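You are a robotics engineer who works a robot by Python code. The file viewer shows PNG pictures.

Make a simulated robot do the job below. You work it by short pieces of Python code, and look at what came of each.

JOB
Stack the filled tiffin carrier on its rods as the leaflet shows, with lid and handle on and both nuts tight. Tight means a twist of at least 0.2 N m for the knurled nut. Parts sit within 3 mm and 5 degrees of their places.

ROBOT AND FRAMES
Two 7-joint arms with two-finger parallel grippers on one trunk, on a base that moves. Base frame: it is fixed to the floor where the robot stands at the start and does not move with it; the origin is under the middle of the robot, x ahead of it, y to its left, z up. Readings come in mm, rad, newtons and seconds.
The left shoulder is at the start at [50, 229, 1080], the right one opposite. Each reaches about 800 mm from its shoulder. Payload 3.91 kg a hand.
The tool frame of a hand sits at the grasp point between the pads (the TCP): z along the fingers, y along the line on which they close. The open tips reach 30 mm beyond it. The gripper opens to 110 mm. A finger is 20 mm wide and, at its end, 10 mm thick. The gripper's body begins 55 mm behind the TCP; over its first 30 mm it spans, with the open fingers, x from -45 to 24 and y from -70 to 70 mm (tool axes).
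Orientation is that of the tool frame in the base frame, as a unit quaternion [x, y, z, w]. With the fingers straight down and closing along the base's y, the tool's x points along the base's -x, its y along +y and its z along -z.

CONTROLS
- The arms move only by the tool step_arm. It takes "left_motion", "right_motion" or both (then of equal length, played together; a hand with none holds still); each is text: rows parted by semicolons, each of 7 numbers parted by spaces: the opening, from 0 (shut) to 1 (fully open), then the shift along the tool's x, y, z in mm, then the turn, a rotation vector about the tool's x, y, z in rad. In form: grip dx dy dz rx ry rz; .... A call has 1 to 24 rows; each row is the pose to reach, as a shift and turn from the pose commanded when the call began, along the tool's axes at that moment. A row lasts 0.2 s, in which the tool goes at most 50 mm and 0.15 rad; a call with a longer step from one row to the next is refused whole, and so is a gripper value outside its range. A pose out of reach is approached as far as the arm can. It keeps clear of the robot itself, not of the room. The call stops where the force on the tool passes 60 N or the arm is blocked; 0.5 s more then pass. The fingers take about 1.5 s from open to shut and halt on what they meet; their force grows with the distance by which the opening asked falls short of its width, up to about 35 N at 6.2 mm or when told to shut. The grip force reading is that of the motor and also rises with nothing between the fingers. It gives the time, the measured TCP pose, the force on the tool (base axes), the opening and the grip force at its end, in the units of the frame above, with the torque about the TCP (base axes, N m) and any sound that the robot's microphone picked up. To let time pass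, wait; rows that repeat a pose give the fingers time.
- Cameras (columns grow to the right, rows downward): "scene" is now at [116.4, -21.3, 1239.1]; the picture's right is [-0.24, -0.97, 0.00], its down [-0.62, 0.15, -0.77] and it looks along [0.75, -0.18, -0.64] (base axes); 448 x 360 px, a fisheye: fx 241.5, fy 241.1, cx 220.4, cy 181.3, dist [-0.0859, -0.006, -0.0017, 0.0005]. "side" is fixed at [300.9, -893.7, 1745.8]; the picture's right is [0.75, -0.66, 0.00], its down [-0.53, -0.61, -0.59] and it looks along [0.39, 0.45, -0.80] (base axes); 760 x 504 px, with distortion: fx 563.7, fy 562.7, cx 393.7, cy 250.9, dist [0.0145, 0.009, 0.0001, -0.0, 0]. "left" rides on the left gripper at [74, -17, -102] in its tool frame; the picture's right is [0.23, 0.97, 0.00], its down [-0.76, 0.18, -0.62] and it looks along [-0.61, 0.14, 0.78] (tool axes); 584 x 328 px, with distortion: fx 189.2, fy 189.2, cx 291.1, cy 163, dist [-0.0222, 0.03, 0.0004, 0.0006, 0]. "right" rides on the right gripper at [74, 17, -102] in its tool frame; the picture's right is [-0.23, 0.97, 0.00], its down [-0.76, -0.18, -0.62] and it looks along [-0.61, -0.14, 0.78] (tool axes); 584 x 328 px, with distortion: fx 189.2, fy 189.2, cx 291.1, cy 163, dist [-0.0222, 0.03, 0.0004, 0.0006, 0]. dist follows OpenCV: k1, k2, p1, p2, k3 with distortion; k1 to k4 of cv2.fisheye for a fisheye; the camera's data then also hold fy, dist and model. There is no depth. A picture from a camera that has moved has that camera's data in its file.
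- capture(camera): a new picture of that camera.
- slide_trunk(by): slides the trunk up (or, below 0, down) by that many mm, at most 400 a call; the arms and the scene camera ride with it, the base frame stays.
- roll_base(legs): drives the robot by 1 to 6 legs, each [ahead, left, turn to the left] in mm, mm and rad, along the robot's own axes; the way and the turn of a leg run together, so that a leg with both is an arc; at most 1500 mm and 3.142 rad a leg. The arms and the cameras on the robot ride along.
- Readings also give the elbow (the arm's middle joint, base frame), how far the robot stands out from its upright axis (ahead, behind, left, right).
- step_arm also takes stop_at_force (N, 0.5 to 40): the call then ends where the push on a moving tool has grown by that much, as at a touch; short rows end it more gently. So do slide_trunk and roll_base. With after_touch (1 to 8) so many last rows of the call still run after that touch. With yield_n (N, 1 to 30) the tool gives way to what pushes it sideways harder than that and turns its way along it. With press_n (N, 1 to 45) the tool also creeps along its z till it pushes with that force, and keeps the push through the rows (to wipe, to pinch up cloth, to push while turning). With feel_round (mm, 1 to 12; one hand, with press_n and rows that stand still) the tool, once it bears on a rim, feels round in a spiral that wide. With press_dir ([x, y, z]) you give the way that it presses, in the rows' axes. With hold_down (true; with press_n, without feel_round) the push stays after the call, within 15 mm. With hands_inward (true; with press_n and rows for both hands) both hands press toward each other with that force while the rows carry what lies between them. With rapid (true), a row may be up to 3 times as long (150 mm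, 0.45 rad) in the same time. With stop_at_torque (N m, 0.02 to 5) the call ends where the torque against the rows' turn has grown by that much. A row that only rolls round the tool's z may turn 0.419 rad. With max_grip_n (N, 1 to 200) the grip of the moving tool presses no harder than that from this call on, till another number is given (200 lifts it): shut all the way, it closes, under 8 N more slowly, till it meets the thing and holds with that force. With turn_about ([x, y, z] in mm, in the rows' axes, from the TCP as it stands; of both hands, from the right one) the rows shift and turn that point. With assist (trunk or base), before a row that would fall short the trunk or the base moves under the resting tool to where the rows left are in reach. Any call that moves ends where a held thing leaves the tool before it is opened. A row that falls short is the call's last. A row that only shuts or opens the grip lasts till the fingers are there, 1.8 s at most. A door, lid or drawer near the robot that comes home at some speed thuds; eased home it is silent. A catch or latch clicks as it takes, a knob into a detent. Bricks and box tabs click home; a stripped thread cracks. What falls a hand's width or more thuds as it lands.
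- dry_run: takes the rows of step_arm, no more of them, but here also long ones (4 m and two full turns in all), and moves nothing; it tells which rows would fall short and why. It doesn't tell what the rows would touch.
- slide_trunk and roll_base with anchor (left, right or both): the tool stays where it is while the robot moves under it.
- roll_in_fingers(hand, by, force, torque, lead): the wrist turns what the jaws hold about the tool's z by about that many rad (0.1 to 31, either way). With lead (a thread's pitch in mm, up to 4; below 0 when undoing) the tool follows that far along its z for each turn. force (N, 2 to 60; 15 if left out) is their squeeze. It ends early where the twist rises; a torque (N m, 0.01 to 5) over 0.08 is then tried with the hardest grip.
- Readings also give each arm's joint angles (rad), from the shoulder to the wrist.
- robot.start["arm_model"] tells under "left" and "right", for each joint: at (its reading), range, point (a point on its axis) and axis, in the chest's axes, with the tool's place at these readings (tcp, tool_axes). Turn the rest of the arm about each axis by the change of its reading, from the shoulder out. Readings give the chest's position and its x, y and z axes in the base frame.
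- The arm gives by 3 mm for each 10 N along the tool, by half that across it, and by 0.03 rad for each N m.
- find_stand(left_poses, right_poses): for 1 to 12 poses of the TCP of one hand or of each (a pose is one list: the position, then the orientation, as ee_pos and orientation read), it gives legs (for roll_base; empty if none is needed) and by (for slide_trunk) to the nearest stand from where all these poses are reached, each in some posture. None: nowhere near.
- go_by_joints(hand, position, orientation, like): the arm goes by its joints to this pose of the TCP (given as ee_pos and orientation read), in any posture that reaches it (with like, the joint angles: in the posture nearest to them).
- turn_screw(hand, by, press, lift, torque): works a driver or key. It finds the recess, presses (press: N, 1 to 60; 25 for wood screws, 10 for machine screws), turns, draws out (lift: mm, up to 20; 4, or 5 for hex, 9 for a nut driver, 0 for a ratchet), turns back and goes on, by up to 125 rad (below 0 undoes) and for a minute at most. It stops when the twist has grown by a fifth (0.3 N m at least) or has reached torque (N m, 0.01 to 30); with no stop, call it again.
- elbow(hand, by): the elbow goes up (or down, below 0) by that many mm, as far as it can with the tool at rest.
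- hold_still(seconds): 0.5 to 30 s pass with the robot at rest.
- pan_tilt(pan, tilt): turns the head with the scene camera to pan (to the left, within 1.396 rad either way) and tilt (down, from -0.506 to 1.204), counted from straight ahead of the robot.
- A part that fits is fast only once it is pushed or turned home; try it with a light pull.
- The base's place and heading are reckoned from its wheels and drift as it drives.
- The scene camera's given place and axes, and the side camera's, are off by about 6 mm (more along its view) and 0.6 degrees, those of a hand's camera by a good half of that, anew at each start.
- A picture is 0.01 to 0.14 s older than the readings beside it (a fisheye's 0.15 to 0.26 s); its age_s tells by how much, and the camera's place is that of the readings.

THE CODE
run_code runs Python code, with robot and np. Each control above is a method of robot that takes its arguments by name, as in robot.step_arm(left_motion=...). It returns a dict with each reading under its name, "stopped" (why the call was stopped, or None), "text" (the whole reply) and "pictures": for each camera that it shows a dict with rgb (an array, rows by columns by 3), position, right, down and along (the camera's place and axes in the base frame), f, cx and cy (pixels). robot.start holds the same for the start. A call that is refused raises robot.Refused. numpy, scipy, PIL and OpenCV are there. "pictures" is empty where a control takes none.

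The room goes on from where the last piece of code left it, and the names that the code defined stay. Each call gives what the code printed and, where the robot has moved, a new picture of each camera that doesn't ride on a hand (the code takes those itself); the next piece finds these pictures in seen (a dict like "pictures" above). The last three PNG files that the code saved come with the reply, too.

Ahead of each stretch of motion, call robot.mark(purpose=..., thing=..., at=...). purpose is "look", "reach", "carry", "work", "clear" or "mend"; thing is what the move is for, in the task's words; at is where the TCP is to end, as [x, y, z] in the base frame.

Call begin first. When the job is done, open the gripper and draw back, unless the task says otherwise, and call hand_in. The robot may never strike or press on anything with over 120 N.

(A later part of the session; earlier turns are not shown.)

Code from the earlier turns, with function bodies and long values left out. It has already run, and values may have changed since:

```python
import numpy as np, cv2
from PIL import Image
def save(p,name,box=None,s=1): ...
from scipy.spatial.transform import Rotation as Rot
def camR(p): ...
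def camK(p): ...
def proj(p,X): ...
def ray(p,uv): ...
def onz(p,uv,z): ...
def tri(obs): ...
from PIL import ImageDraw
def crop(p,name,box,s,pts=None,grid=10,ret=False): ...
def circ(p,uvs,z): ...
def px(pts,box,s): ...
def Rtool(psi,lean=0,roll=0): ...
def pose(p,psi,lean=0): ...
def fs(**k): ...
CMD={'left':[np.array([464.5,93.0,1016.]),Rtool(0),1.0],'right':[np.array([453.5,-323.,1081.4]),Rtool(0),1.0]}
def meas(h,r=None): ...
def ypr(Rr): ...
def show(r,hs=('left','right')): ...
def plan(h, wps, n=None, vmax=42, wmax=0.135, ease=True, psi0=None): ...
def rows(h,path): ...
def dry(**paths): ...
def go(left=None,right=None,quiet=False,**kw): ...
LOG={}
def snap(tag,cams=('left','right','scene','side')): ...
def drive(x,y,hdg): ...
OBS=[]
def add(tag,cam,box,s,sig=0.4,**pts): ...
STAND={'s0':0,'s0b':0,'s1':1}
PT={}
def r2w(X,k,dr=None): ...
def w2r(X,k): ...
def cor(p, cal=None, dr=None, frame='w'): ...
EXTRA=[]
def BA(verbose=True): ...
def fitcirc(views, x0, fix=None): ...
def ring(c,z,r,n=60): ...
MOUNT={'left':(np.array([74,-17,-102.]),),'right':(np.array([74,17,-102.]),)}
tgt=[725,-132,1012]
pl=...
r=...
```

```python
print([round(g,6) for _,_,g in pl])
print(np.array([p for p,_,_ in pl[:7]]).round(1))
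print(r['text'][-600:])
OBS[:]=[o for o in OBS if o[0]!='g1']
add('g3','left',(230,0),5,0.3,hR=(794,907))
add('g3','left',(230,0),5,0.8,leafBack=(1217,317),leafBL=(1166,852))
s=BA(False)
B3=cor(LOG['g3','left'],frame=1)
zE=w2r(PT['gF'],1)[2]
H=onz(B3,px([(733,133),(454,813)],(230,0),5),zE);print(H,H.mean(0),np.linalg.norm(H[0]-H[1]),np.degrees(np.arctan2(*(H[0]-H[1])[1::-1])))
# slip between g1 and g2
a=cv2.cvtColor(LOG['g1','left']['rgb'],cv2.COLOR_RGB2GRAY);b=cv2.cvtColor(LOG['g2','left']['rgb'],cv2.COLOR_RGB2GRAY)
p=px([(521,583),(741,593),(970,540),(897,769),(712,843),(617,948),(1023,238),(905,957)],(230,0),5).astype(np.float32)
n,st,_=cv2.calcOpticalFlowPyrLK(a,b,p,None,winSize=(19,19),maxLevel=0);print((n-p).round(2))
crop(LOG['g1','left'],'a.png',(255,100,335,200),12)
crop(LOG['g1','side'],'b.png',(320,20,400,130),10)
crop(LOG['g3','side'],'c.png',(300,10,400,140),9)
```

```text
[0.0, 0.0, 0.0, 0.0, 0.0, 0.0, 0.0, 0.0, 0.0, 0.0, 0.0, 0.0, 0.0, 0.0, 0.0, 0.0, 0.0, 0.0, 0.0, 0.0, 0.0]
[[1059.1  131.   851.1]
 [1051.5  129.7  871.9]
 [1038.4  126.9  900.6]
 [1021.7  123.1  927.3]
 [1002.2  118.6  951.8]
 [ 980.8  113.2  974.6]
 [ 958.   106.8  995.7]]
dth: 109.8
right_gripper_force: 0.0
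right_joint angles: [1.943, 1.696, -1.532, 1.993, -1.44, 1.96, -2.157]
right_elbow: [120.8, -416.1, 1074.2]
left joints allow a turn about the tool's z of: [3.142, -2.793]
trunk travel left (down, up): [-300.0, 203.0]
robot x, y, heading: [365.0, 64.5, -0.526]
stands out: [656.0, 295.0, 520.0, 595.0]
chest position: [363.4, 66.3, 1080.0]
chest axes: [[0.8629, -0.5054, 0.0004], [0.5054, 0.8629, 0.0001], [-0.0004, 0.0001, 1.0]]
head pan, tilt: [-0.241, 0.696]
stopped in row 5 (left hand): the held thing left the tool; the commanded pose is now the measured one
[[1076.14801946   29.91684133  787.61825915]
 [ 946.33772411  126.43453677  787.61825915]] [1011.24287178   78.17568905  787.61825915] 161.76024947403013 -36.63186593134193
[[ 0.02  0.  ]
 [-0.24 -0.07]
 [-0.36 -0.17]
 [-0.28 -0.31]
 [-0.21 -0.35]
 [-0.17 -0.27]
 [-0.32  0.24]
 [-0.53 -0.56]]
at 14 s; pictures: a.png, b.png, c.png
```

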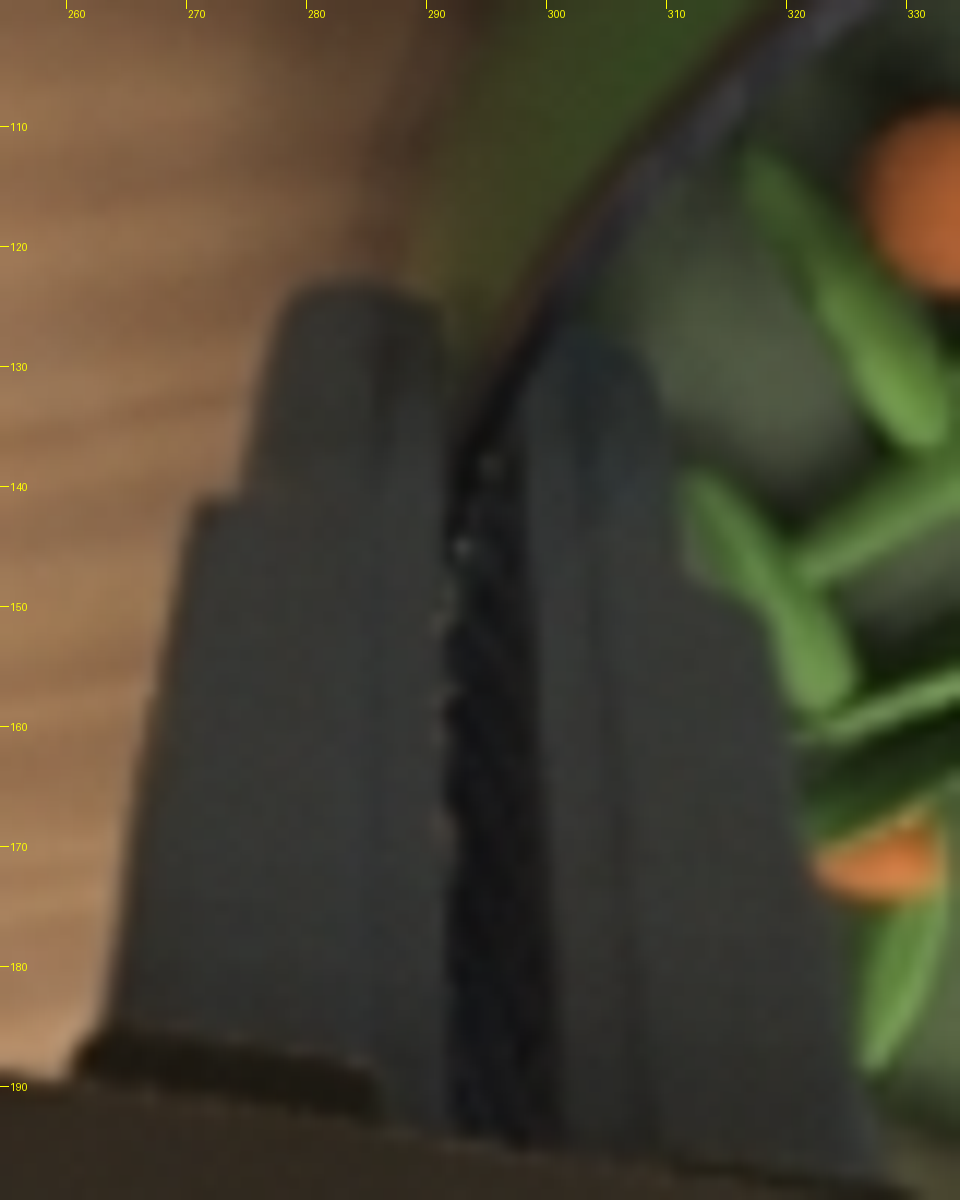

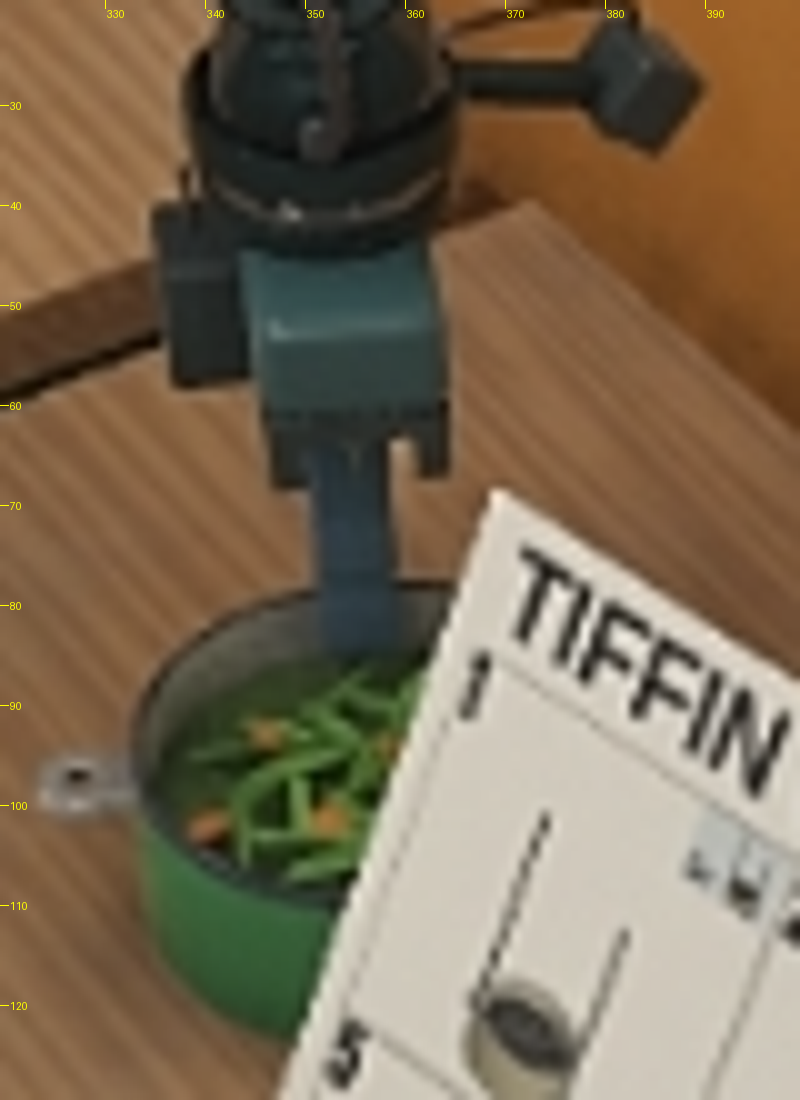

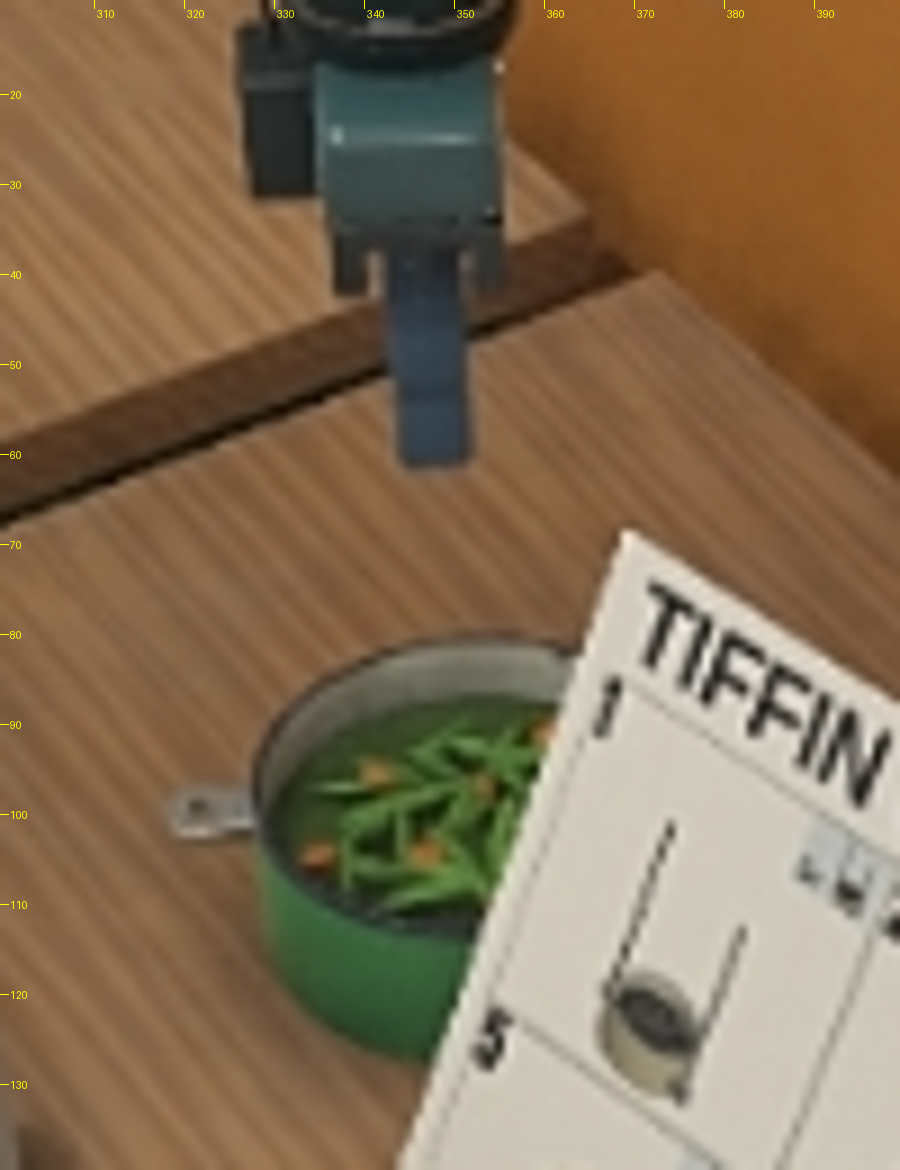

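```python
def sample(p,X):
    sh=X.shape[:-1];uv=proj(p,X.reshape(-1,3)).astype(np.float32).reshape(*sh,2)
    return cv2.remap(np.asarray(p['rgb']),uv[...,0],uv[...,1],cv2.INTER_CUBIC)
def unwrap(p,c,z0,r,a0,a1,s=12,up=6,down=30):
    a=np.radians(np.linspace(a0,a1,900));z=z0+up-np.arange((up+down)*s)/s
    X=np.stack(np.broadcast_arrays(c[0]+r*np.cos(a)[None],c[1]+r*np.sin(a)[None],z[:,None]),-1)
    im=Image.fromarray(sample(p,X));d=ImageDraw.Draw(im)
    for k in range(0,down,5): d.line([(0,(up+k)*s),(30,(up+k)*s)],fill=(255,255,0));d.text((32,(up+k)*s-5),str(k),fill=(255,255,0));d.line([(440,(up+k)*s),(460,(up+k)*s)],fill=(255,255,0))
    return im
def top(p,c,z,half=100,s=5,ang=0):
    # ortho view of plane z; picture up = direction ang, 
    t=(np.arange(int(2*half*s))+.5)/s-half
    e1=np.array([np.cos(np.radians(ang)),np.sin(np.radians(ang))]);e2=np.array([e1[1],-e1[0]])
    XY=np.array(c[:2])+(-t)[:,None,None]*e1+t[None,:,None]*e2
    X=np.concatenate([XY,np.full(XY.shape[:2]+(1,),z)],-1)
    return Image.fromarray(sample(p,X))
def drawc(im,half,s,r,c=(0,0),col=(0,255,255)):
    d=ImageDraw.Draw(im)
    for a in np.linspace(0,2*np.pi,72 if r>20 else 16,endpoint=False):
        X=(half+c[0]+r*np.cos(a))*s;Y=(half+c[1]+r*np.sin(a))*s;d.ellipse([X-1,Y-1,X+1,Y+1],fill=col)
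def cat(ims,name,vert=False):
    W=max(i.width for i in ims) if vert else sum(i.width for i in ims);Hh=sum(i.height for i in ims) if vert else max(i.height for i in ims)
    o=Image.new('RGB',(W,Hh));x=0
    for i in ims: o.paste(i,(0,x) if vert else (x,0));x+=i.height if vert else i.width
    o.save(name)
B1=cor(LOG['g1','left'],frame=1)
ims=[]
for p,c,an in((B1,(1030.5,77.6),-33.2),(B3,H.mean(0),-36.6)):
    im=top(p,c,794.3,95,4.5,an);drawc(im,95,4.5,65.5);drawc(im,95,4.5,62.5);ims.append(im)
cat(ims,'a.png')
cat([unwrap(B1,(1030.5,77.6),794.3,62.5,160,300),unwrap(B3,H.mean(0),794.3,62.5,140,280)],'b.png',True)
```

```text
at 14 s; pictures: a.png, b.png
```

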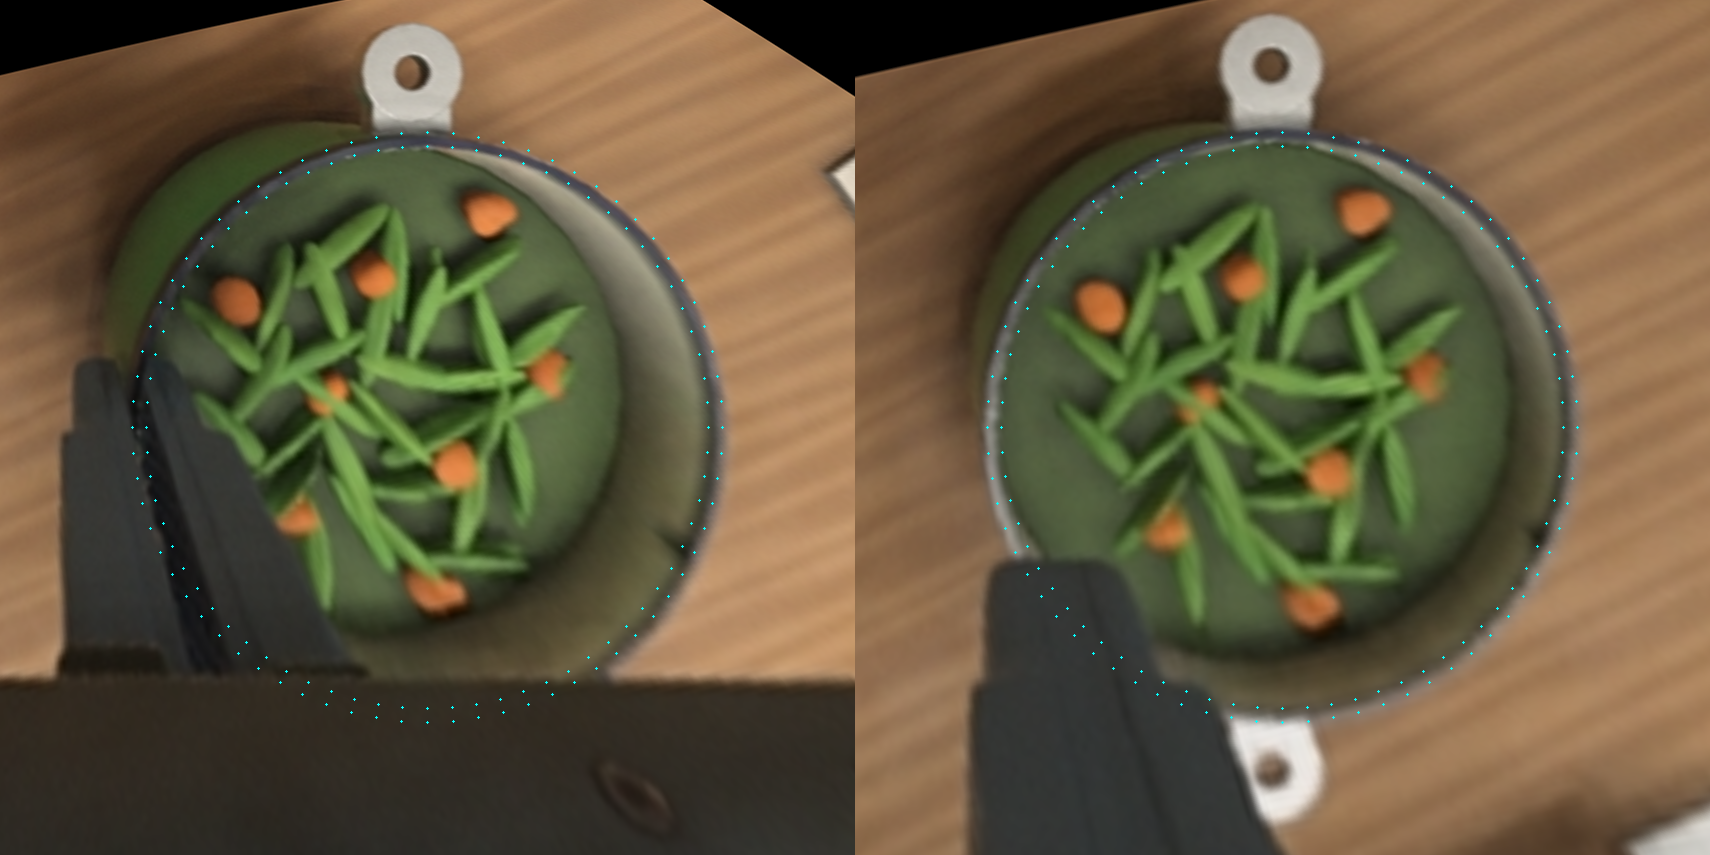

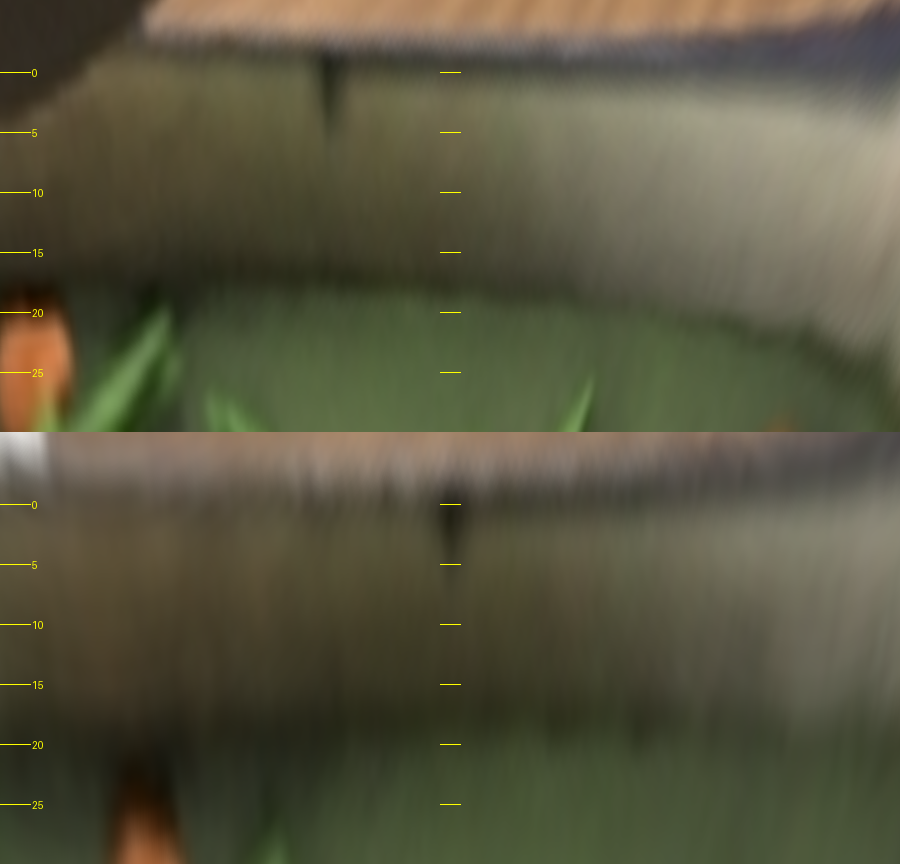

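```python
add('g3','left',(230,0),5,0.3,gF2=(733,133),gN2=(454,813))
add('g3','side',(300,10),9,0.4,gN2=(198,808))
PT['gF2']=r2w(H[0],1);PT['gN2']=r2w(H[1],1)
def sp(pt,a,b): return np.linalg.norm(pt[a]-pt[b])
EXTRA[2:]=[lambda pt,cal:np.array([pt['gF2'][2]-pt['gN'][2],pt['gN2'][2]-pt['gN'][2]])/0.2,
 lambda pt,cal:np.array([sp(pt,a,b)-sp(pt,'rodLtop','rodRtop') for a,b in(('gF','gN'),('gF2','gN2'),('yF','yN'),('redF','redN'),('hL','hR'))])/0.2]
s=BA()
for k in ['gF','gN','gF2','gN2','hR','hL','rodLtop','rodRtop','nut1']: print(k,w2r(PT[k],1).round(1))
print(sp(PT,'rodLtop','rodRtop'))
a,b=w2r(PT['gF2'],1),w2r(PT['gN2'],1);c=(a+b)/2;an=np.degrees(np.arctan2(*(a-b)[1::-1]));print(c,an)
B3=cor(LOG['g3','left'],frame=1);B=cor(LOG['g0','left'],frame=1)
a0,b0=w2r(PT['gF'],1),w2r(PT['gN'],1);c0=(a0+b0)/2;an0=np.degrees(np.arctan2(*(a0-b0)[1::-1]))
ims=[]
for p,cc,aa in((B,c0,an0),(B3,c,an)):
    im=top(p,cc,795.3,95,4.5,aa);drawc(im,95,4.5,65.5);drawc(im,95,4.5,62.5);ims.append(im)
cat(ims,'a.png')
def toolfromcam(p):
    h=p['cam'];sg=1 if h=='left' else -1
    M=MR[h];Q=Rot.from_matrix(camR(p).T@M);return np.array(p['position'])-Q.apply(MOUNT[h][0]),Q
MR={}
for h in('left','right'):
    Ms=[camR(LOG[t,h])@meas(h,LOG[t,h]['r'])[1].as_matrix() for t in('s0','s0b','s1','g0','g1','g2','g3')]
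    MR[h]=Rot.from_matrix(Ms).mean().as_matrix();print(MR[h].round(4))
    for t in('s0','s0b','s1','g0','g1','g2','g3'):
        p,Q=toolfromcam(LOG[t,h]);m,Qm=meas(h,LOG[t,h]['r']);print(h,t,p.round(1),(p-m).round(1),np.degrees((Q*Qm.inv()).as_rotvec()).round(2))
```

```text
side [ 0.4  1.6 -3.5] [-0.21  0.11 -0.12]
scene [ 1.6  4.9 -4.6] [ 0.65  0.36 -0.17]
left [-0.6 -0.2 -2.9] [ 0.11  0.02 -0.12]
right [ 1.6 -1.7 -2.2] [0.26 0.31 0.14]
drift 1 [-2.4 -2.7] 0.46
cost 29.27839271772732 96
[(('g0', 'left', 'leafBack'), [0.5, 1.0]), (('g0', 'left', 'leafBL'), [-0.2, 1.7])]
gF [1096.9   33.8  788.5]
gN [962.5 121.2 788.5]
gF2 [1076.    30.1  788.5]
gN2 [947.3 126.  788.6]
hR [815.1  28.4 741.5]
hL [847.  185.5 741.5]
rodLtop [674.5 -43.1 976.3]
rodRtop [ 651.1 -201.8  976.3]
nut1 [655.7 128.3 752.4]
160.3754928166763
[1011.64284549   78.0548481   788.55143003] -36.68898584024453
[[ 2.269e-01  9.739e-01  4.000e-04]
 [-7.616e-01  1.777e-01 -6.232e-01]
 [-6.070e-01  1.411e-01  7.821e-01]]
left s0 [ 463.4   92.3 1016.7] [-0.5  0.1  1.2] [-0.07 -0.   -0.04]
left s0b [ 419.1  331.6 1083.7] [-1.9  0.2 -0.5] [-0.04 -0.    0.05]
left s1 [ 892.2  138.7 1083.6] [-1.1 -0.3 -0.4] [-0.09  0.08  0.1 ]
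left g0 [1066.4  133.3  877.5] [ 0.5  1.3 -0.4] [ 0.02 -0.03  0.05]
left g1 [1066.   132.3  812. ] [-0.4  0.4  2.1] [-0.05  0.08  0.  ]
left g2 [1063.9  131.9  842.1] [-0.5  0.1  0.1] [ 0.09  0.04 -0.06]
left g3 [1044.4  129.   896.1] [-0.9  2.7  0.5] [-0.01  0.07 -0.1 ]
[[-0.2262  0.9741 -0.0026]
 [-0.7617 -0.1786 -0.6229]
 [-0.6072 -0.139   0.7823]]
right s0 [ 454.4 -324.6 1079.7] [ 1.7 -1.3 -1.7] [ 0.07 -0.02 -0.09]
right s0b [ 300.9 -472.  1000.6] [-0.1 -1.   1.2] [-0.2   0.07 -0.11]
right s1 [ 386.1 -492.7  998.2] [-1.2 -0.9 -1.8] [-0.06  0.02 -0.01]
right g0 [ 384.8 -492.4  999.3] [-2.4 -1.8 -0.7] [ 0.05 -0.04  0.05]
right g1 [ 384.9 -492.5  999.2] [-2.4 -1.9 -0.7] [ 0.05 -0.03  0.05]
right g2 [ 385.2 -492.4  999.3] [-2.5 -1.8 -0.7] [ 0.05 -0.    0.06]
right g3 [ 384.8 -492.3  999.3] [-2.4 -1.8 -0.7] [ 0.05 -0.04  0.06]
at 14 s; pictures: a.png
```

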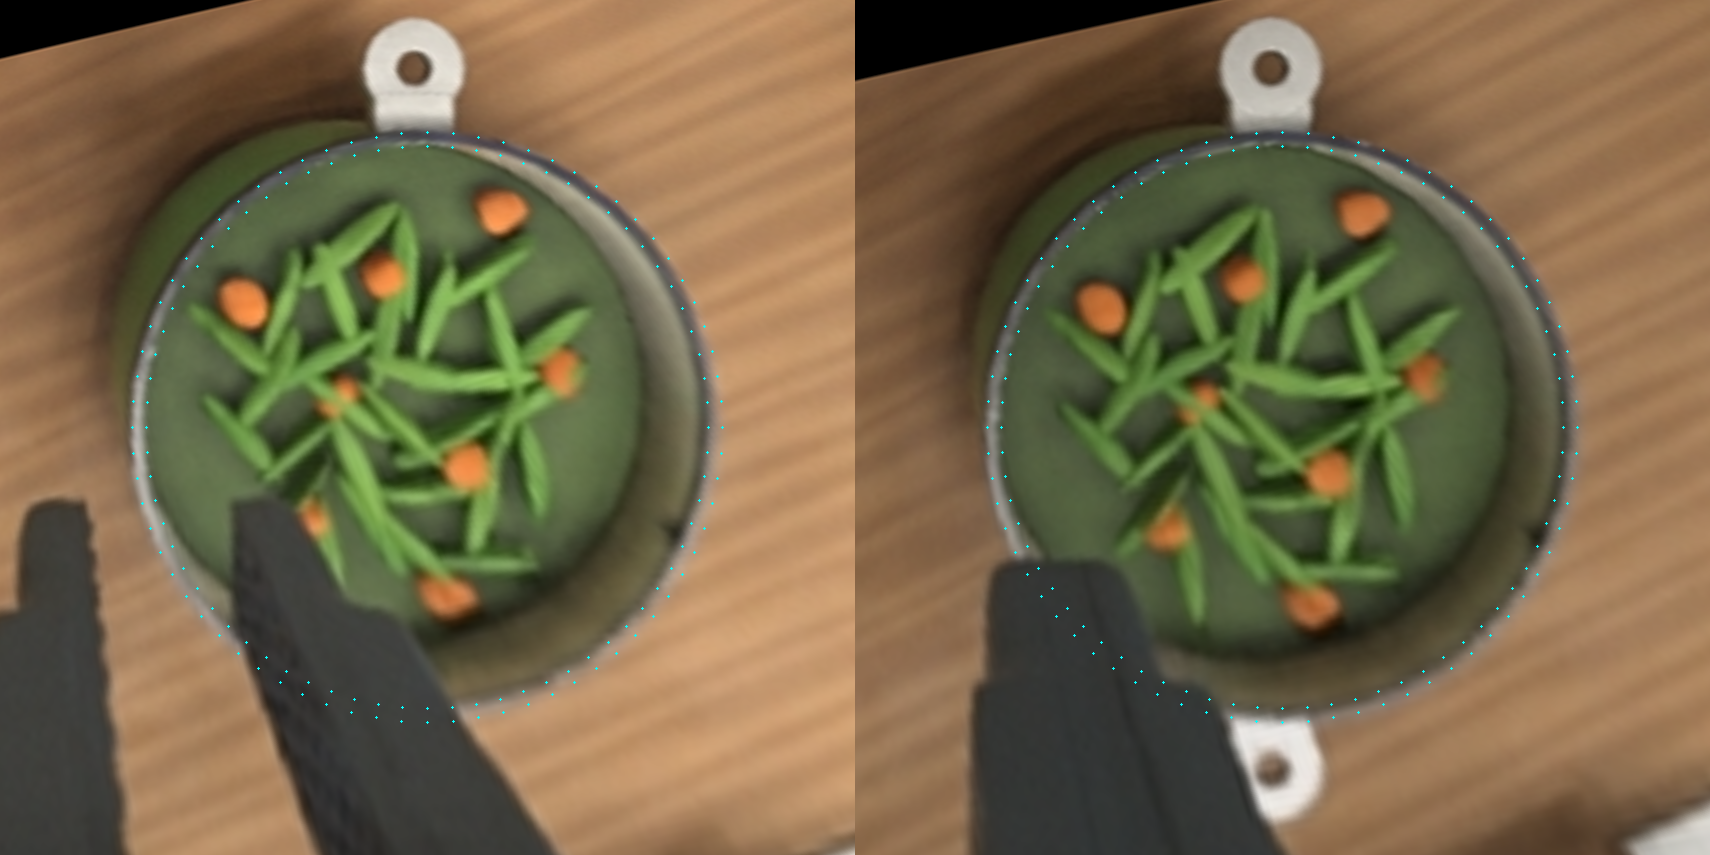

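```python
p,Q=toolfromcam(LOG['g3','left']);CMD['left']=[p,(Rot.concatenate([Q,meas('left')[1]])).mean(),0.2]
tgt=[1049.9,129.4,807.3]
robot.mark(purpose='mend',thing='green tin',at=tgt)
pl=plan('left',[([1049.9,129.4,850],143.3,0,0,0.2),(tgt,143.3,0,0,0.2)],n=8)
r=go(left=pl)
snap('g4');STAND['g4']=1
crop(LOG['g4','left'],'l.png',(230,0,520,220),5)
B4=cor(LOG['g4','left'],frame=1);print(toolfromcam(LOG['g4','left'])[0])
im=top(B4,c,795.3,95,4.5,an);drawc(im,95,4.5,65.5);drawc(im,95,4.5,62.5);im.save('a.png')
```

```text
t 16.1 stopped None base [364.9, 64.5, -0.526] chest [363.5, 65.6, 1080.2]
left [1048.9  129.1  809.5] psi/lean/roll [ 1.4353e+02 -7.0000e-02 -1.4000e-01] cmd-meas [ 1.   0.3 -2.2] [ 0.07 -0.14 -0.23] F [-1.6, 1.0, 6.3] T [-0.05, 0.08, 0.0] w 22.0 0.0 elb [826.3, 307.7, 1081.5] q [1.606, 0.822, -1.939, 1.07, -1.381, 1.285, 0.108]
  > left joints allow a turn about the tool's z of: [2.967, -2.967]
[1049.10906459  129.60608966  810.80555071]
at 16 s; pictures: scene, side, l.png, a.png
```

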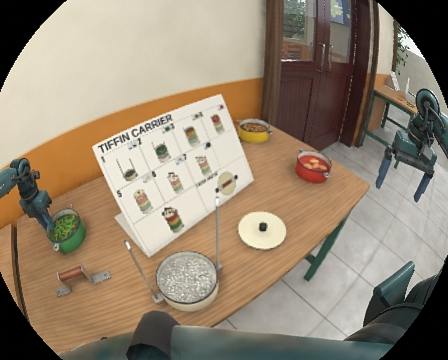

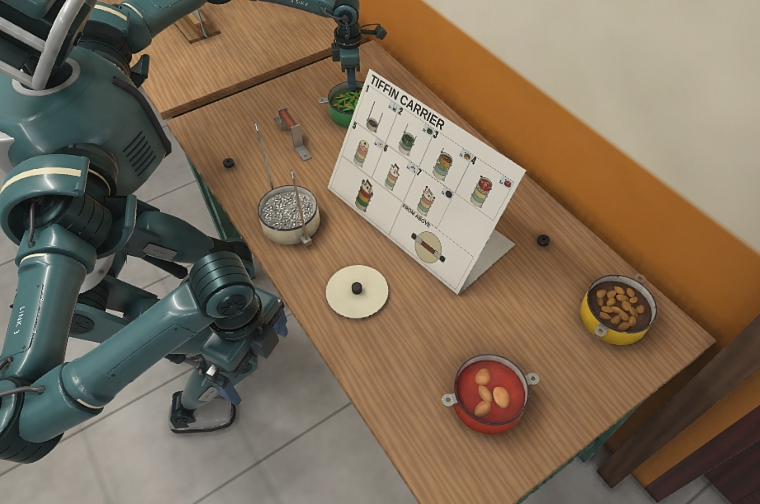

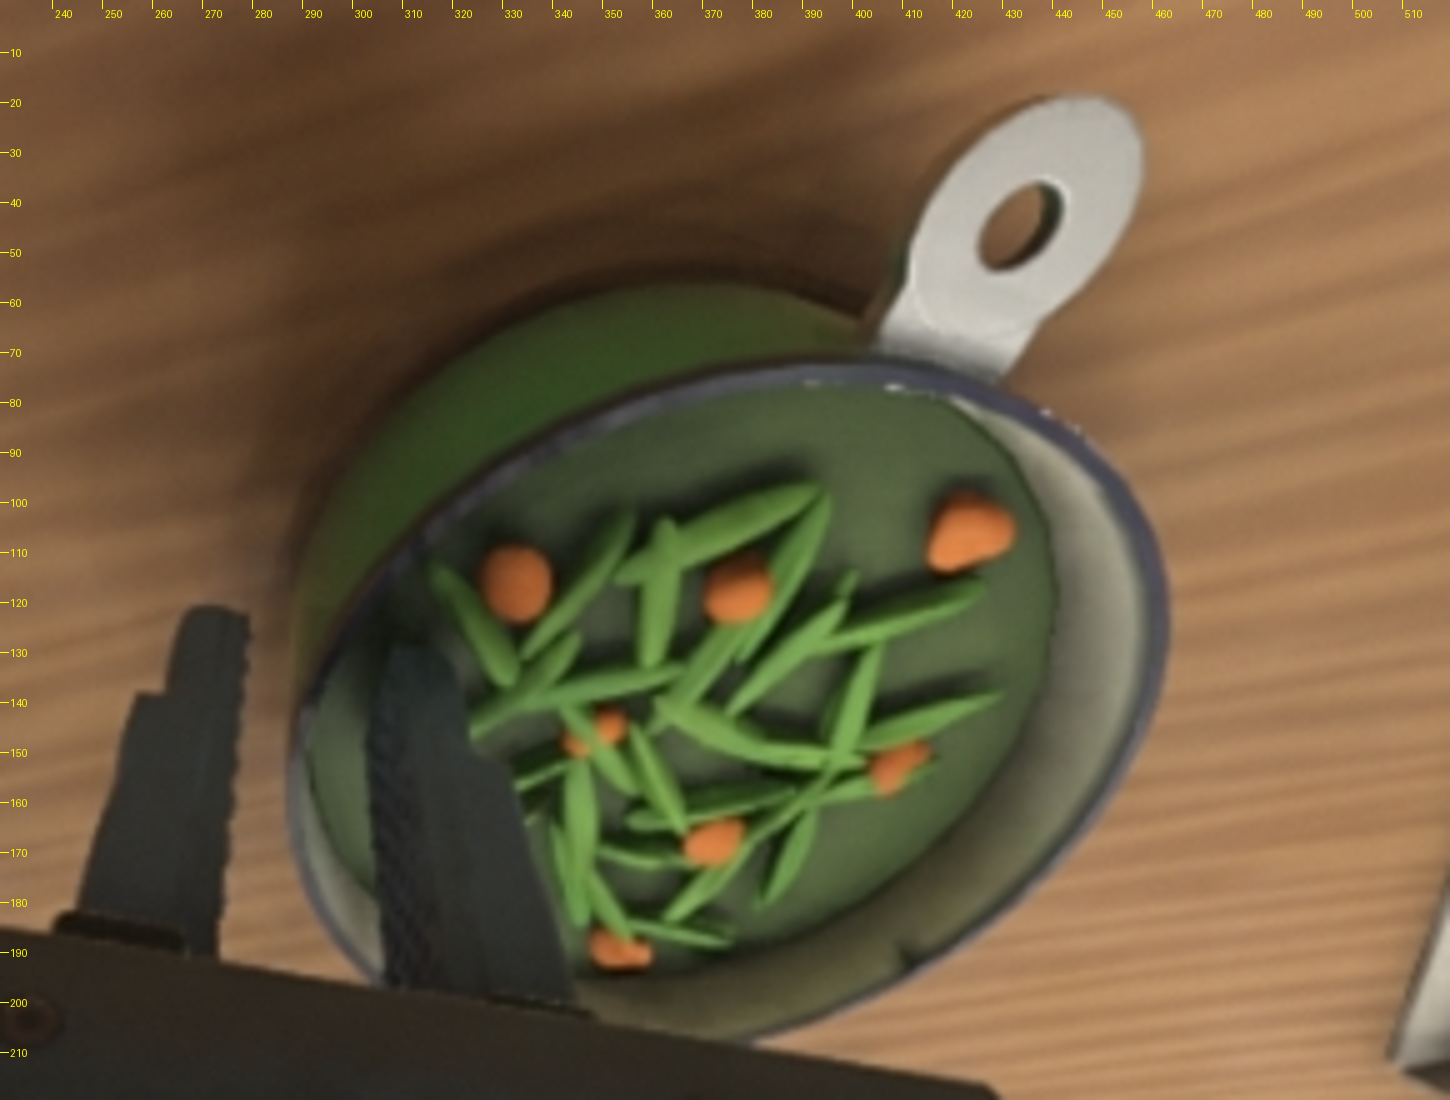

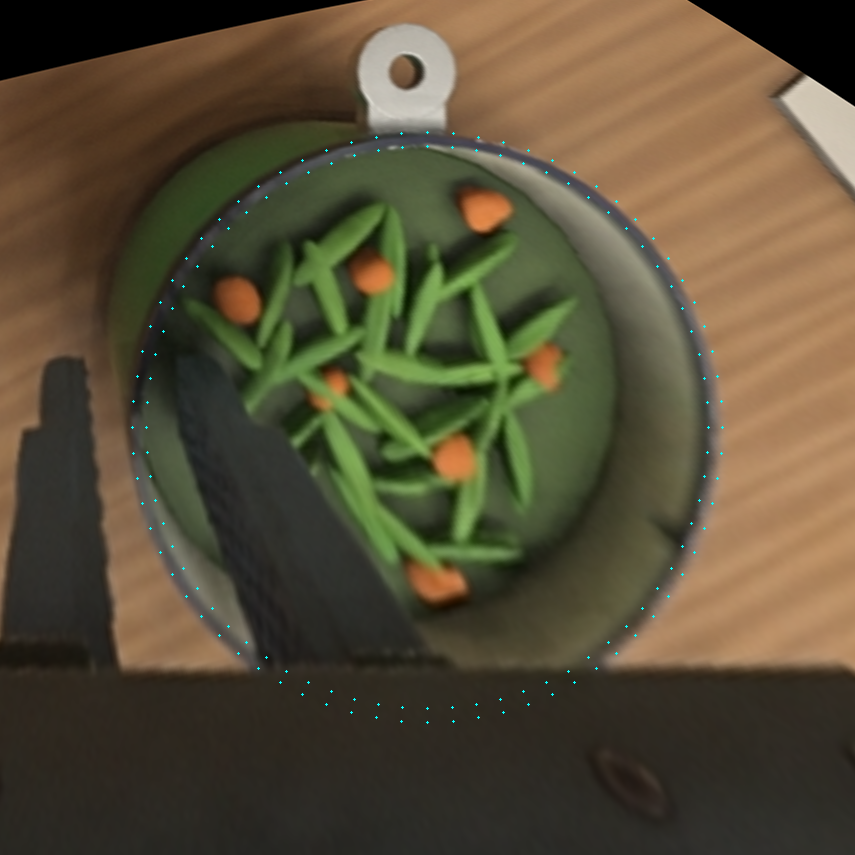

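```python
p,Q,_=CMD['left']
p1=p+[0,0,1.7];p2=p+[0,0,7.5]
robot.mark(purpose='mend',thing='green tin',at=p2.tolist())
r=go(left=[(p1,Q,0.2),(p1,Q,0.0),(p1,Q,0.0)])
snap('g5',('left',));STAND['g5']=1
r=go(left=[(p1+(p2-p1)*k/3,Q,0.0) for k in(1,2,3)])
snap('g6',('left',));STAND['g6']=1
FP=px([(521,583),(741,593),(970,540),(897,769),(712,843),(617,948),(1023,238),(905,957)],(230,0),5).astype(np.float32)
def flow(t0,t1,h='left',FP=None):
    a=cv2.cvtColor(LOG[t0,h]['rgb'],cv2.COLOR_RGB2GRAY);b=cv2.cvtColor(LOG[t1,h]['rgb'],cv2.COLOR_RGB2GRAY)
    n,st,_=cv2.calcOpticalFlowPyrLK(a,b,FP,None,winSize=(19,19),maxLevel=1);print(t0,t1,(n-FP).round(2).tolist())
flow('g1','g5',FP=FP);flow('g5','g6',FP=FP)
r=robot.hold_still(seconds=2.5);show(r,['left'])
snap('g7',('left',));STAND['g7']=1
flow('g5','g7',FP=FP)
```

```text
t 17.0 stopped None base [365.0, 64.5, -0.526] chest [364.0, 65.6, 1080.1]
left [1050.   129.6  809.7] psi/lean/roll [ 1.4375e+02  1.4000e-01 -7.0000e-02] cmd-meas [-0.1 -0.2 -0.7] [ 0.14  0.07 -0.45] F [0.8, -0.1, 4.5] T [-0.01, -0.03, 0.08] w 3.2 34.9 elb [825.4, 313.2, 1079.4] q [1.607, 0.827, -1.939, 1.077, -1.382, 1.283, 0.113]
  > left joints allow a turn about the tool's z of: [2.967, -2.967]
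t 18.0 stopped None base [365.0, 64.5, -0.526] chest [363.2, 66.7, 1080.0]
left [1050.   128.6  813.4] psi/lean/roll [ 1.4353e+02 -1.4000e-01  4.4000e-01] cmd-meas [-0.1  0.8  1.4] [-0.43  0.14 -0.23] F [0.3, 0.4, -3.4] T [0.18, -0.12, 0.01] w 3.2 35.1 elb [824.5, 309.7, 1079.7] q [1.614, 0.827, -1.941, 1.084, -1.388, 1.292, 0.117]
  > left joints allow a turn about the tool's z of: [2.967, -2.967]
g1 g5 [[0.4300000071525574, 0.23000000417232513], [0.6299999952316284, 0.03999999910593033], [0.8600000143051147, 0.17000000178813934], [0.23999999463558197, 0.30000001192092896], [0.3700000047683716, 0.28999999165534973], [0.15000000596046448, 0.3100000023841858], [1.350000023841858, -0.28999999165534973], [0.5899999737739563, 0.8199999928474426]]
g5 g6 [[-0.029999999329447746, 0.019999999552965164], [-0.3499999940395355, 0.23999999463558197], [-0.5400000214576721, 0.3199999928474426], [-0.3700000047683716, -0.019999999552965164], [-0.4699999988079071, -0.05999999865889549], [-0.46000000834465027, -0.15000000596046448], [-0.23000000417232513, 0.7099999785423279], [-0.8600000143051147, -0.4000000059604645]]
t 20.5 stopped None base [365.0, 64.5, -0.526] chest [363.2, 66.7, 1080.1]
left [1050.2  128.5  813.6] psi/lean/roll [143.53   0.     0.36] cmd-meas [-0.3  0.9  1.2] [-0.29  0.22 -0.23] F [-1.1, -0.3, -2.6] T [0.18, -0.12, 0.01] w 3.2 35.3 elb [825.8, 308.8, 1083.2] q [1.614, 0.829, -1.941, 1.084, -1.388, 1.29, 0.117]
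g5 g7 [[-0.07000000029802322, -0.07000000029802322], [-0.44999998807907104, 0.25999999046325684], [-0.7599999904632568, 0.3199999928474426], [-0.5199999809265137, -0.07999999821186066], [-0.5899999737739563, -0.1599999964237213], [-0.49000000953674316, -0.18000000715255737], [-0.33000001311302185, 0.8399999737739563], [-1.100000023841858, -0.6100000143051147]]
at 21 s; pictures: scene, side
```

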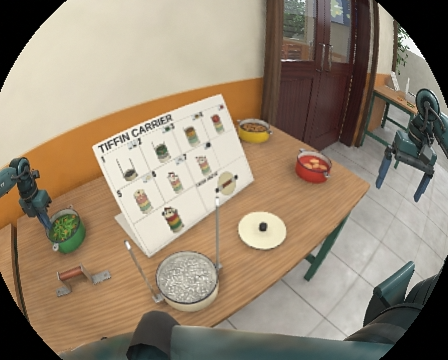

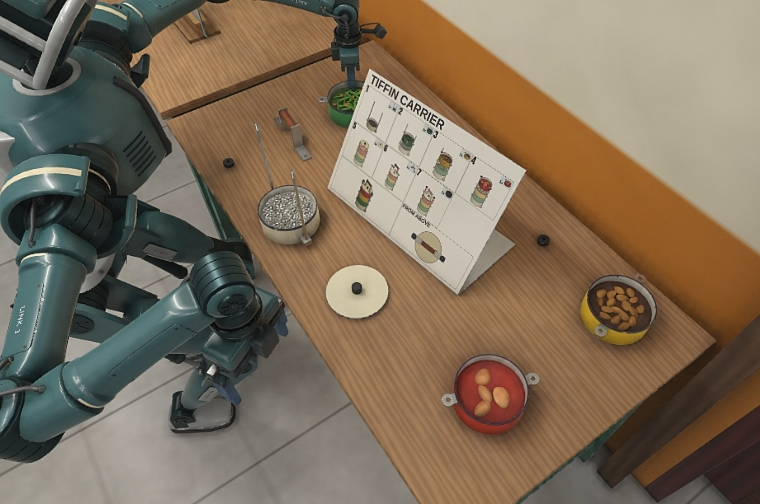

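```python
np.set_printoptions(suppress=True,linewidth=160)
def flow(t0,t1,h='left',FP=None):
    a=cv2.cvtColor(LOG[t0,h]['rgb'],cv2.COLOR_RGB2GRAY);b=cv2.cvtColor(LOG[t1,h]['rgb'],cv2.COLOR_RGB2GRAY)
    n,st,_=cv2.calcOpticalFlowPyrLK(a,b,FP,None,winSize=(19,19),maxLevel=1);d=(n-FP).astype(float);print(t0,t1,d.round(2).tolist());return d
p,Q,_=CMD['left']
for F in(27,21,16):
    r=go(left=[(p,Q,0.0)]*3,max_grip_n=F)
    t='gF%d'%F;snap(t,('left',));STAND[t]=1
    d=flow('g7',t,FP=FP)
    if np.abs(d).max()>0.8 or r['stopped']: break
```

```text
t 21.2 stopped None base [365.0, 64.5, -0.526] chest [363.2, 66.7, 1080.1]
left [1050.2  128.5  813.6] psi/lean/roll [143.53   0.     0.36] cmd-meas [-0.3  0.9  1.2] [-0.29  0.22 -0.23] F [-0.3, 1.1, -3.6] T [0.14, -0.14, 0.02] w 3.2 34.8 elb [825.8, 308.8, 1083.2] q [1.614, 0.829, -1.941, 1.084, -1.388, 1.29, 0.117]
  > left joints allow a turn about the tool's z of: [2.967, -2.967]
g7 gF27 [[-0.0, 0.0], [0.01, 0.01], [-0.01, -0.01], [-0.02, 0.0], [0.0, 0.0], [0.01, 0.0], [0.02, -0.02], [-0.04, -0.0]]
t 21.9 stopped None base [365.0, 64.5, -0.526] chest [363.2, 66.7, 1080.1]
left [1050.   128.1  813.3] psi/lean/roll [143.53  -0.18   0.18] cmd-meas [-0.1  1.3  1.5] [-0.25 -0.04 -0.23] F [0.0, 0.6, -4.1] T [0.15, -0.14, 0.0] w 3.5 21.6 elb [824.6, 309.2, 1083.3] q [1.613, 0.827, -1.939, 1.08, -1.386, 1.292, 0.117]
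  > left joints allow a turn about the tool's z of: [2.967, -2.967]
g7 gF21 [[-0.01, 0.15], [0.0, -0.15], [-0.01, -0.15], [-0.42, -0.08], [-0.13, -0.03], [-0.11, -0.25], [-0.14, -0.16], [0.34, -0.03]]
t 22.8 stopped None base [365.0, 64.5, -0.526] chest [363.2, 66.7, 1080.1]
left [1050.4  127.8  812.6] psi/lean/roll [143.53  -0.33   0.25] cmd-meas [-0.5  1.6  2.2] [-0.4  -0.11 -0.23] F [-0.4, 0.3, -2.8] T [0.19, -0.13, 0.01] w 3.5 17.7 elb [824.7, 312.6, 1083.8] q [1.614, 0.824, -1.939, 1.077, -1.386, 1.295, 0.115]
  > left joints allow a turn about the tool's z of: [2.967, -2.967]
g7 gF16 [[0.03, -0.08], [-0.05, -0.16], [-0.06, -0.23], [-0.16, -0.21], [-0.05, -0.17], [-0.03, -0.24], [-0.19, -0.17], [0.02, -0.2]]
at 23 s; pictures: scene, side
```

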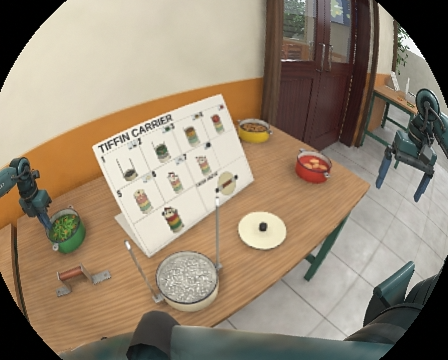

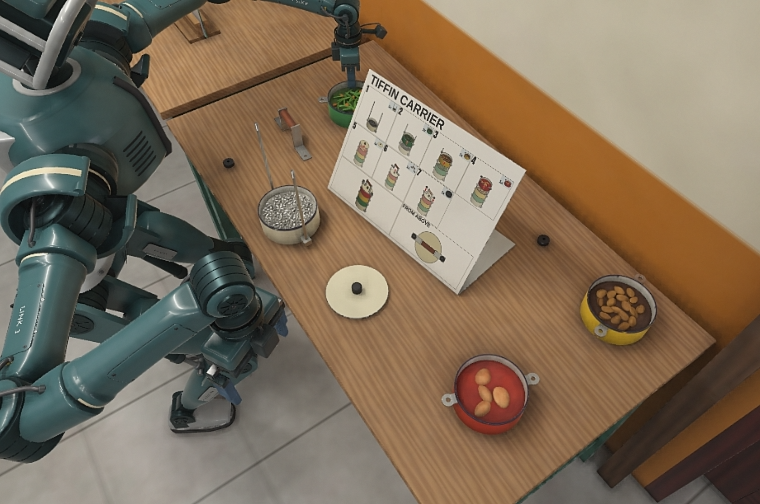

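```python
p,Q,_=CMD['left']
r=go(left=[(p,Q,0.0)]*3,max_grip_n=200)
snap('g8',('left',));STAND['g8']=1
flow('g7','g8',FP=FP)
tgt=[1020,124,900]
robot.mark(purpose='carry',thing='green tin',at=tgt)
pl=plan('left',[([1046,129,840],142.5,0,0,0),(tgt,139,0,0,0)],vmax=11,wmax=0.04);print(len(pl))
r=go(left=pl)
snap('g9');STAND['g9']=1
flow('g8','g9',FP=FP);
```

```text
t 23.5 stopped None base [365.0, 64.5, -0.526] chest [363.2, 66.7, 1080.1]
left [1050.8  128.1  812.3] psi/lean/roll [143.38  -0.29   0.15] cmd-meas [-0.9  1.3  2.5] [-0.29 -0.15 -0.08] F [0.1, -0.4, -3.3] T [0.16, -0.15, -0.02] w 3.5 35.1 elb [824.7, 312.6, 1083.8] q [1.613, 0.822, -1.937, 1.072, -1.382, 1.297, 0.11]
  > left joints allow a turn about the tool's z of: [2.967, -2.967]
g7 g8 [[0.01, -0.11], [-0.03, -0.03], [-0.04, -0.05], [-0.03, -0.05], [-0.01, -0.05], [-0.04, -0.05], [-0.07, -0.05], [-0.05, -0.15]]
11
t 26.1 stopped None base [365.0, 64.5, -0.526] chest [363.2, 66.7, 1080.4]
left [1019.6  123.7  900.5] psi/lean/roll [139.14  -0.32  -0.12] cmd-meas [ 0.4  0.3 -0.5] [-0.12 -0.32 -0.14] F [-1.1, -0.5, -3.4] T [0.19, -0.15, 0.0] w 3.5 34.8 elb [813.7, 338.8, 1121.7] q [1.808, 0.916, -1.927, 1.295, -1.382, 1.456, 0.159]
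  > left joints allow a turn about the tool's z of: [3.142, -2.793]
g8 g9 [[0.05, 0.0], [0.04, -0.03], [0.12, 0.06], [0.01, 0.01], [0.06, 0.02], [0.0, -0.0], [0.19, -0.05], [0.24, 0.01]]
at 26 s; pictures: scene, side
```

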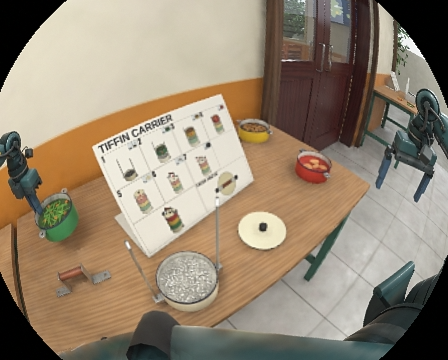

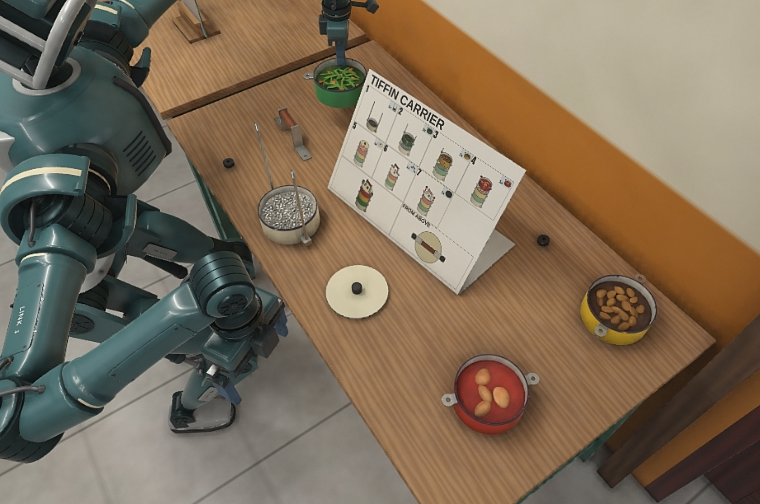

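```python
tgt=[726.3,-131.9,1012]
robot.mark(purpose='carry',thing='green tin',at=tgt)
pl=plan('left',[([900,80,1012],117,0,0,0),([812,-5,1064],101,0,0,0)],n=24);print(np.linalg.norm(np.diff([p for p,_,_ in pl],axis=0),axis=1).max())
r=go(left=pl)
snap('g10');STAND['g10']=1
d=flow('g8','g10',FP=FP)
if not r['stopped'] and np.abs(d).max()<1:
    pl=plan('left',[([752,-95,1072],87,0,0,0),([726.8,-131,1060],81.8,0,0,0),(tgt,81.6,0,0,0)],vmax=13,wmax=0.04);print(len(pl))
    r=go(left=pl)
    snap('g11');STAND['g11']=1
    flow('g8','g11',FP=FP)
    crop(LOG['g11','left'],'l.png',(230,0,520,220),5)
    crop(LOG['g11','side'],'a.png',(230,90,330,200),10)
    crop(LOG['g11','scene'],'b.png',(100,160,240,280),9)
```

```text
13.882323125289355
t 31.4 stopped None base [365.0, 64.5, -0.526] chest [363.1, 66.8, 1079.9]
left [ 814.3   -6.  1062.7] psi/lean/roll [101.36  -0.27  -0.22] cmd-meas [-2.3  1.   1.3] [-0.22 -0.27 -0.36] F [-0.3, 0.2, -3.2] T [0.03, -0.23, -0.02] w 3.5 34.9 elb [802.1, 287.1, 1203.9] q [2.11, 0.703, -1.71, 1.765, -1.124, 1.705, 0.22]
  > left joints allow a turn about the tool's z of: [3.316, -3.142]
g8 g10 [[0.21, -0.65], [0.23, -0.14], [0.15, 0.09], [0.73, -0.28], [0.21, -0.21], [0.25, 0.27], [0.27, -0.09], [42.32, -5.59]]
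at 31 s; pictures: scene, side
```

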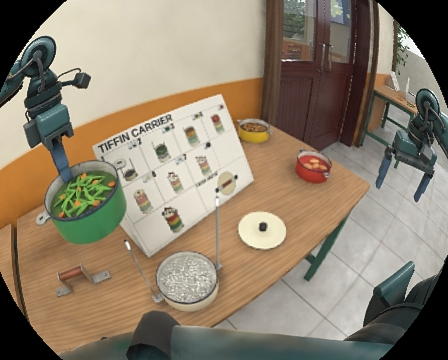

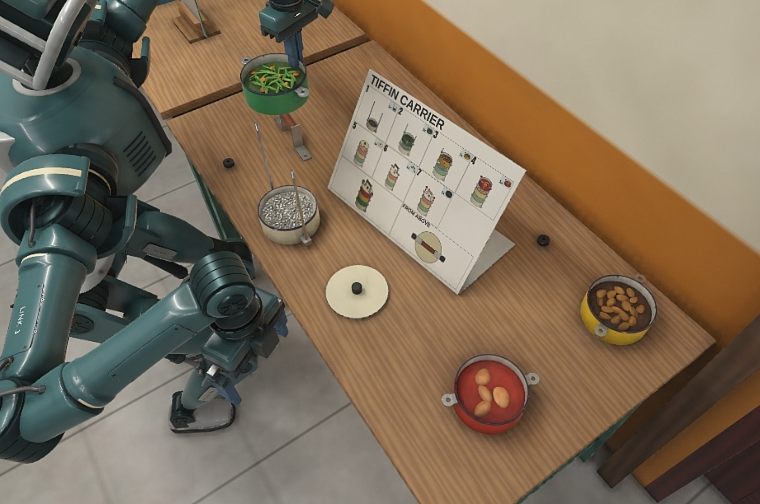

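```python
FP=FP[:7]
pl=plan('left',[([752,-95,1072],87,0,0,0),([726.8,-131,1060],81.8,0,0,0),(tgt,81.6,0,0,0)],vmax=13,wmax=0.04);print(len(pl))
r=go(left=pl)
snap('g11');STAND['g11']=1
flow('g8','g11',FP=FP)
crop(LOG['g11','left'],'l.png',(330,0,500,150),8)
crop(LOG['g11','side'],'a.png',(230,90,330,200),10)
crop(LOG['g11','scene'],'b.png',(100,160,240,280),9)
```

```text
18
t 35.2 stopped None base [365.0, 64.5, -0.526] chest [363.0, 66.6, 1079.8]
left [ 726.6 -132.8 1010.4] psi/lean/roll [81.81  0.09 -0.08] cmd-meas [-0.3  0.9  1.6] [ 0.07 -0.09 -0.21] F [1.4, 0.4, -3.7] T [-0.01, -0.22, 0.0] w 3.5 35.2 elb [797.7, 159.2, 1204.3] q [2.0, 0.291, -1.7, 1.662, -1.161, 1.536, 0.152]
  > left joints allow a turn about the tool's z of: [3.142, -3.491]
g8 g11 [[0.42, -0.55], [0.35, -0.19], [0.0, 0.18], [0.59, -0.23], [0.22, -0.27], [0.19, 0.19], [0.65, 0.08]]
at 35 s; pictures: scene, side, l.png, a.png, b.png
```

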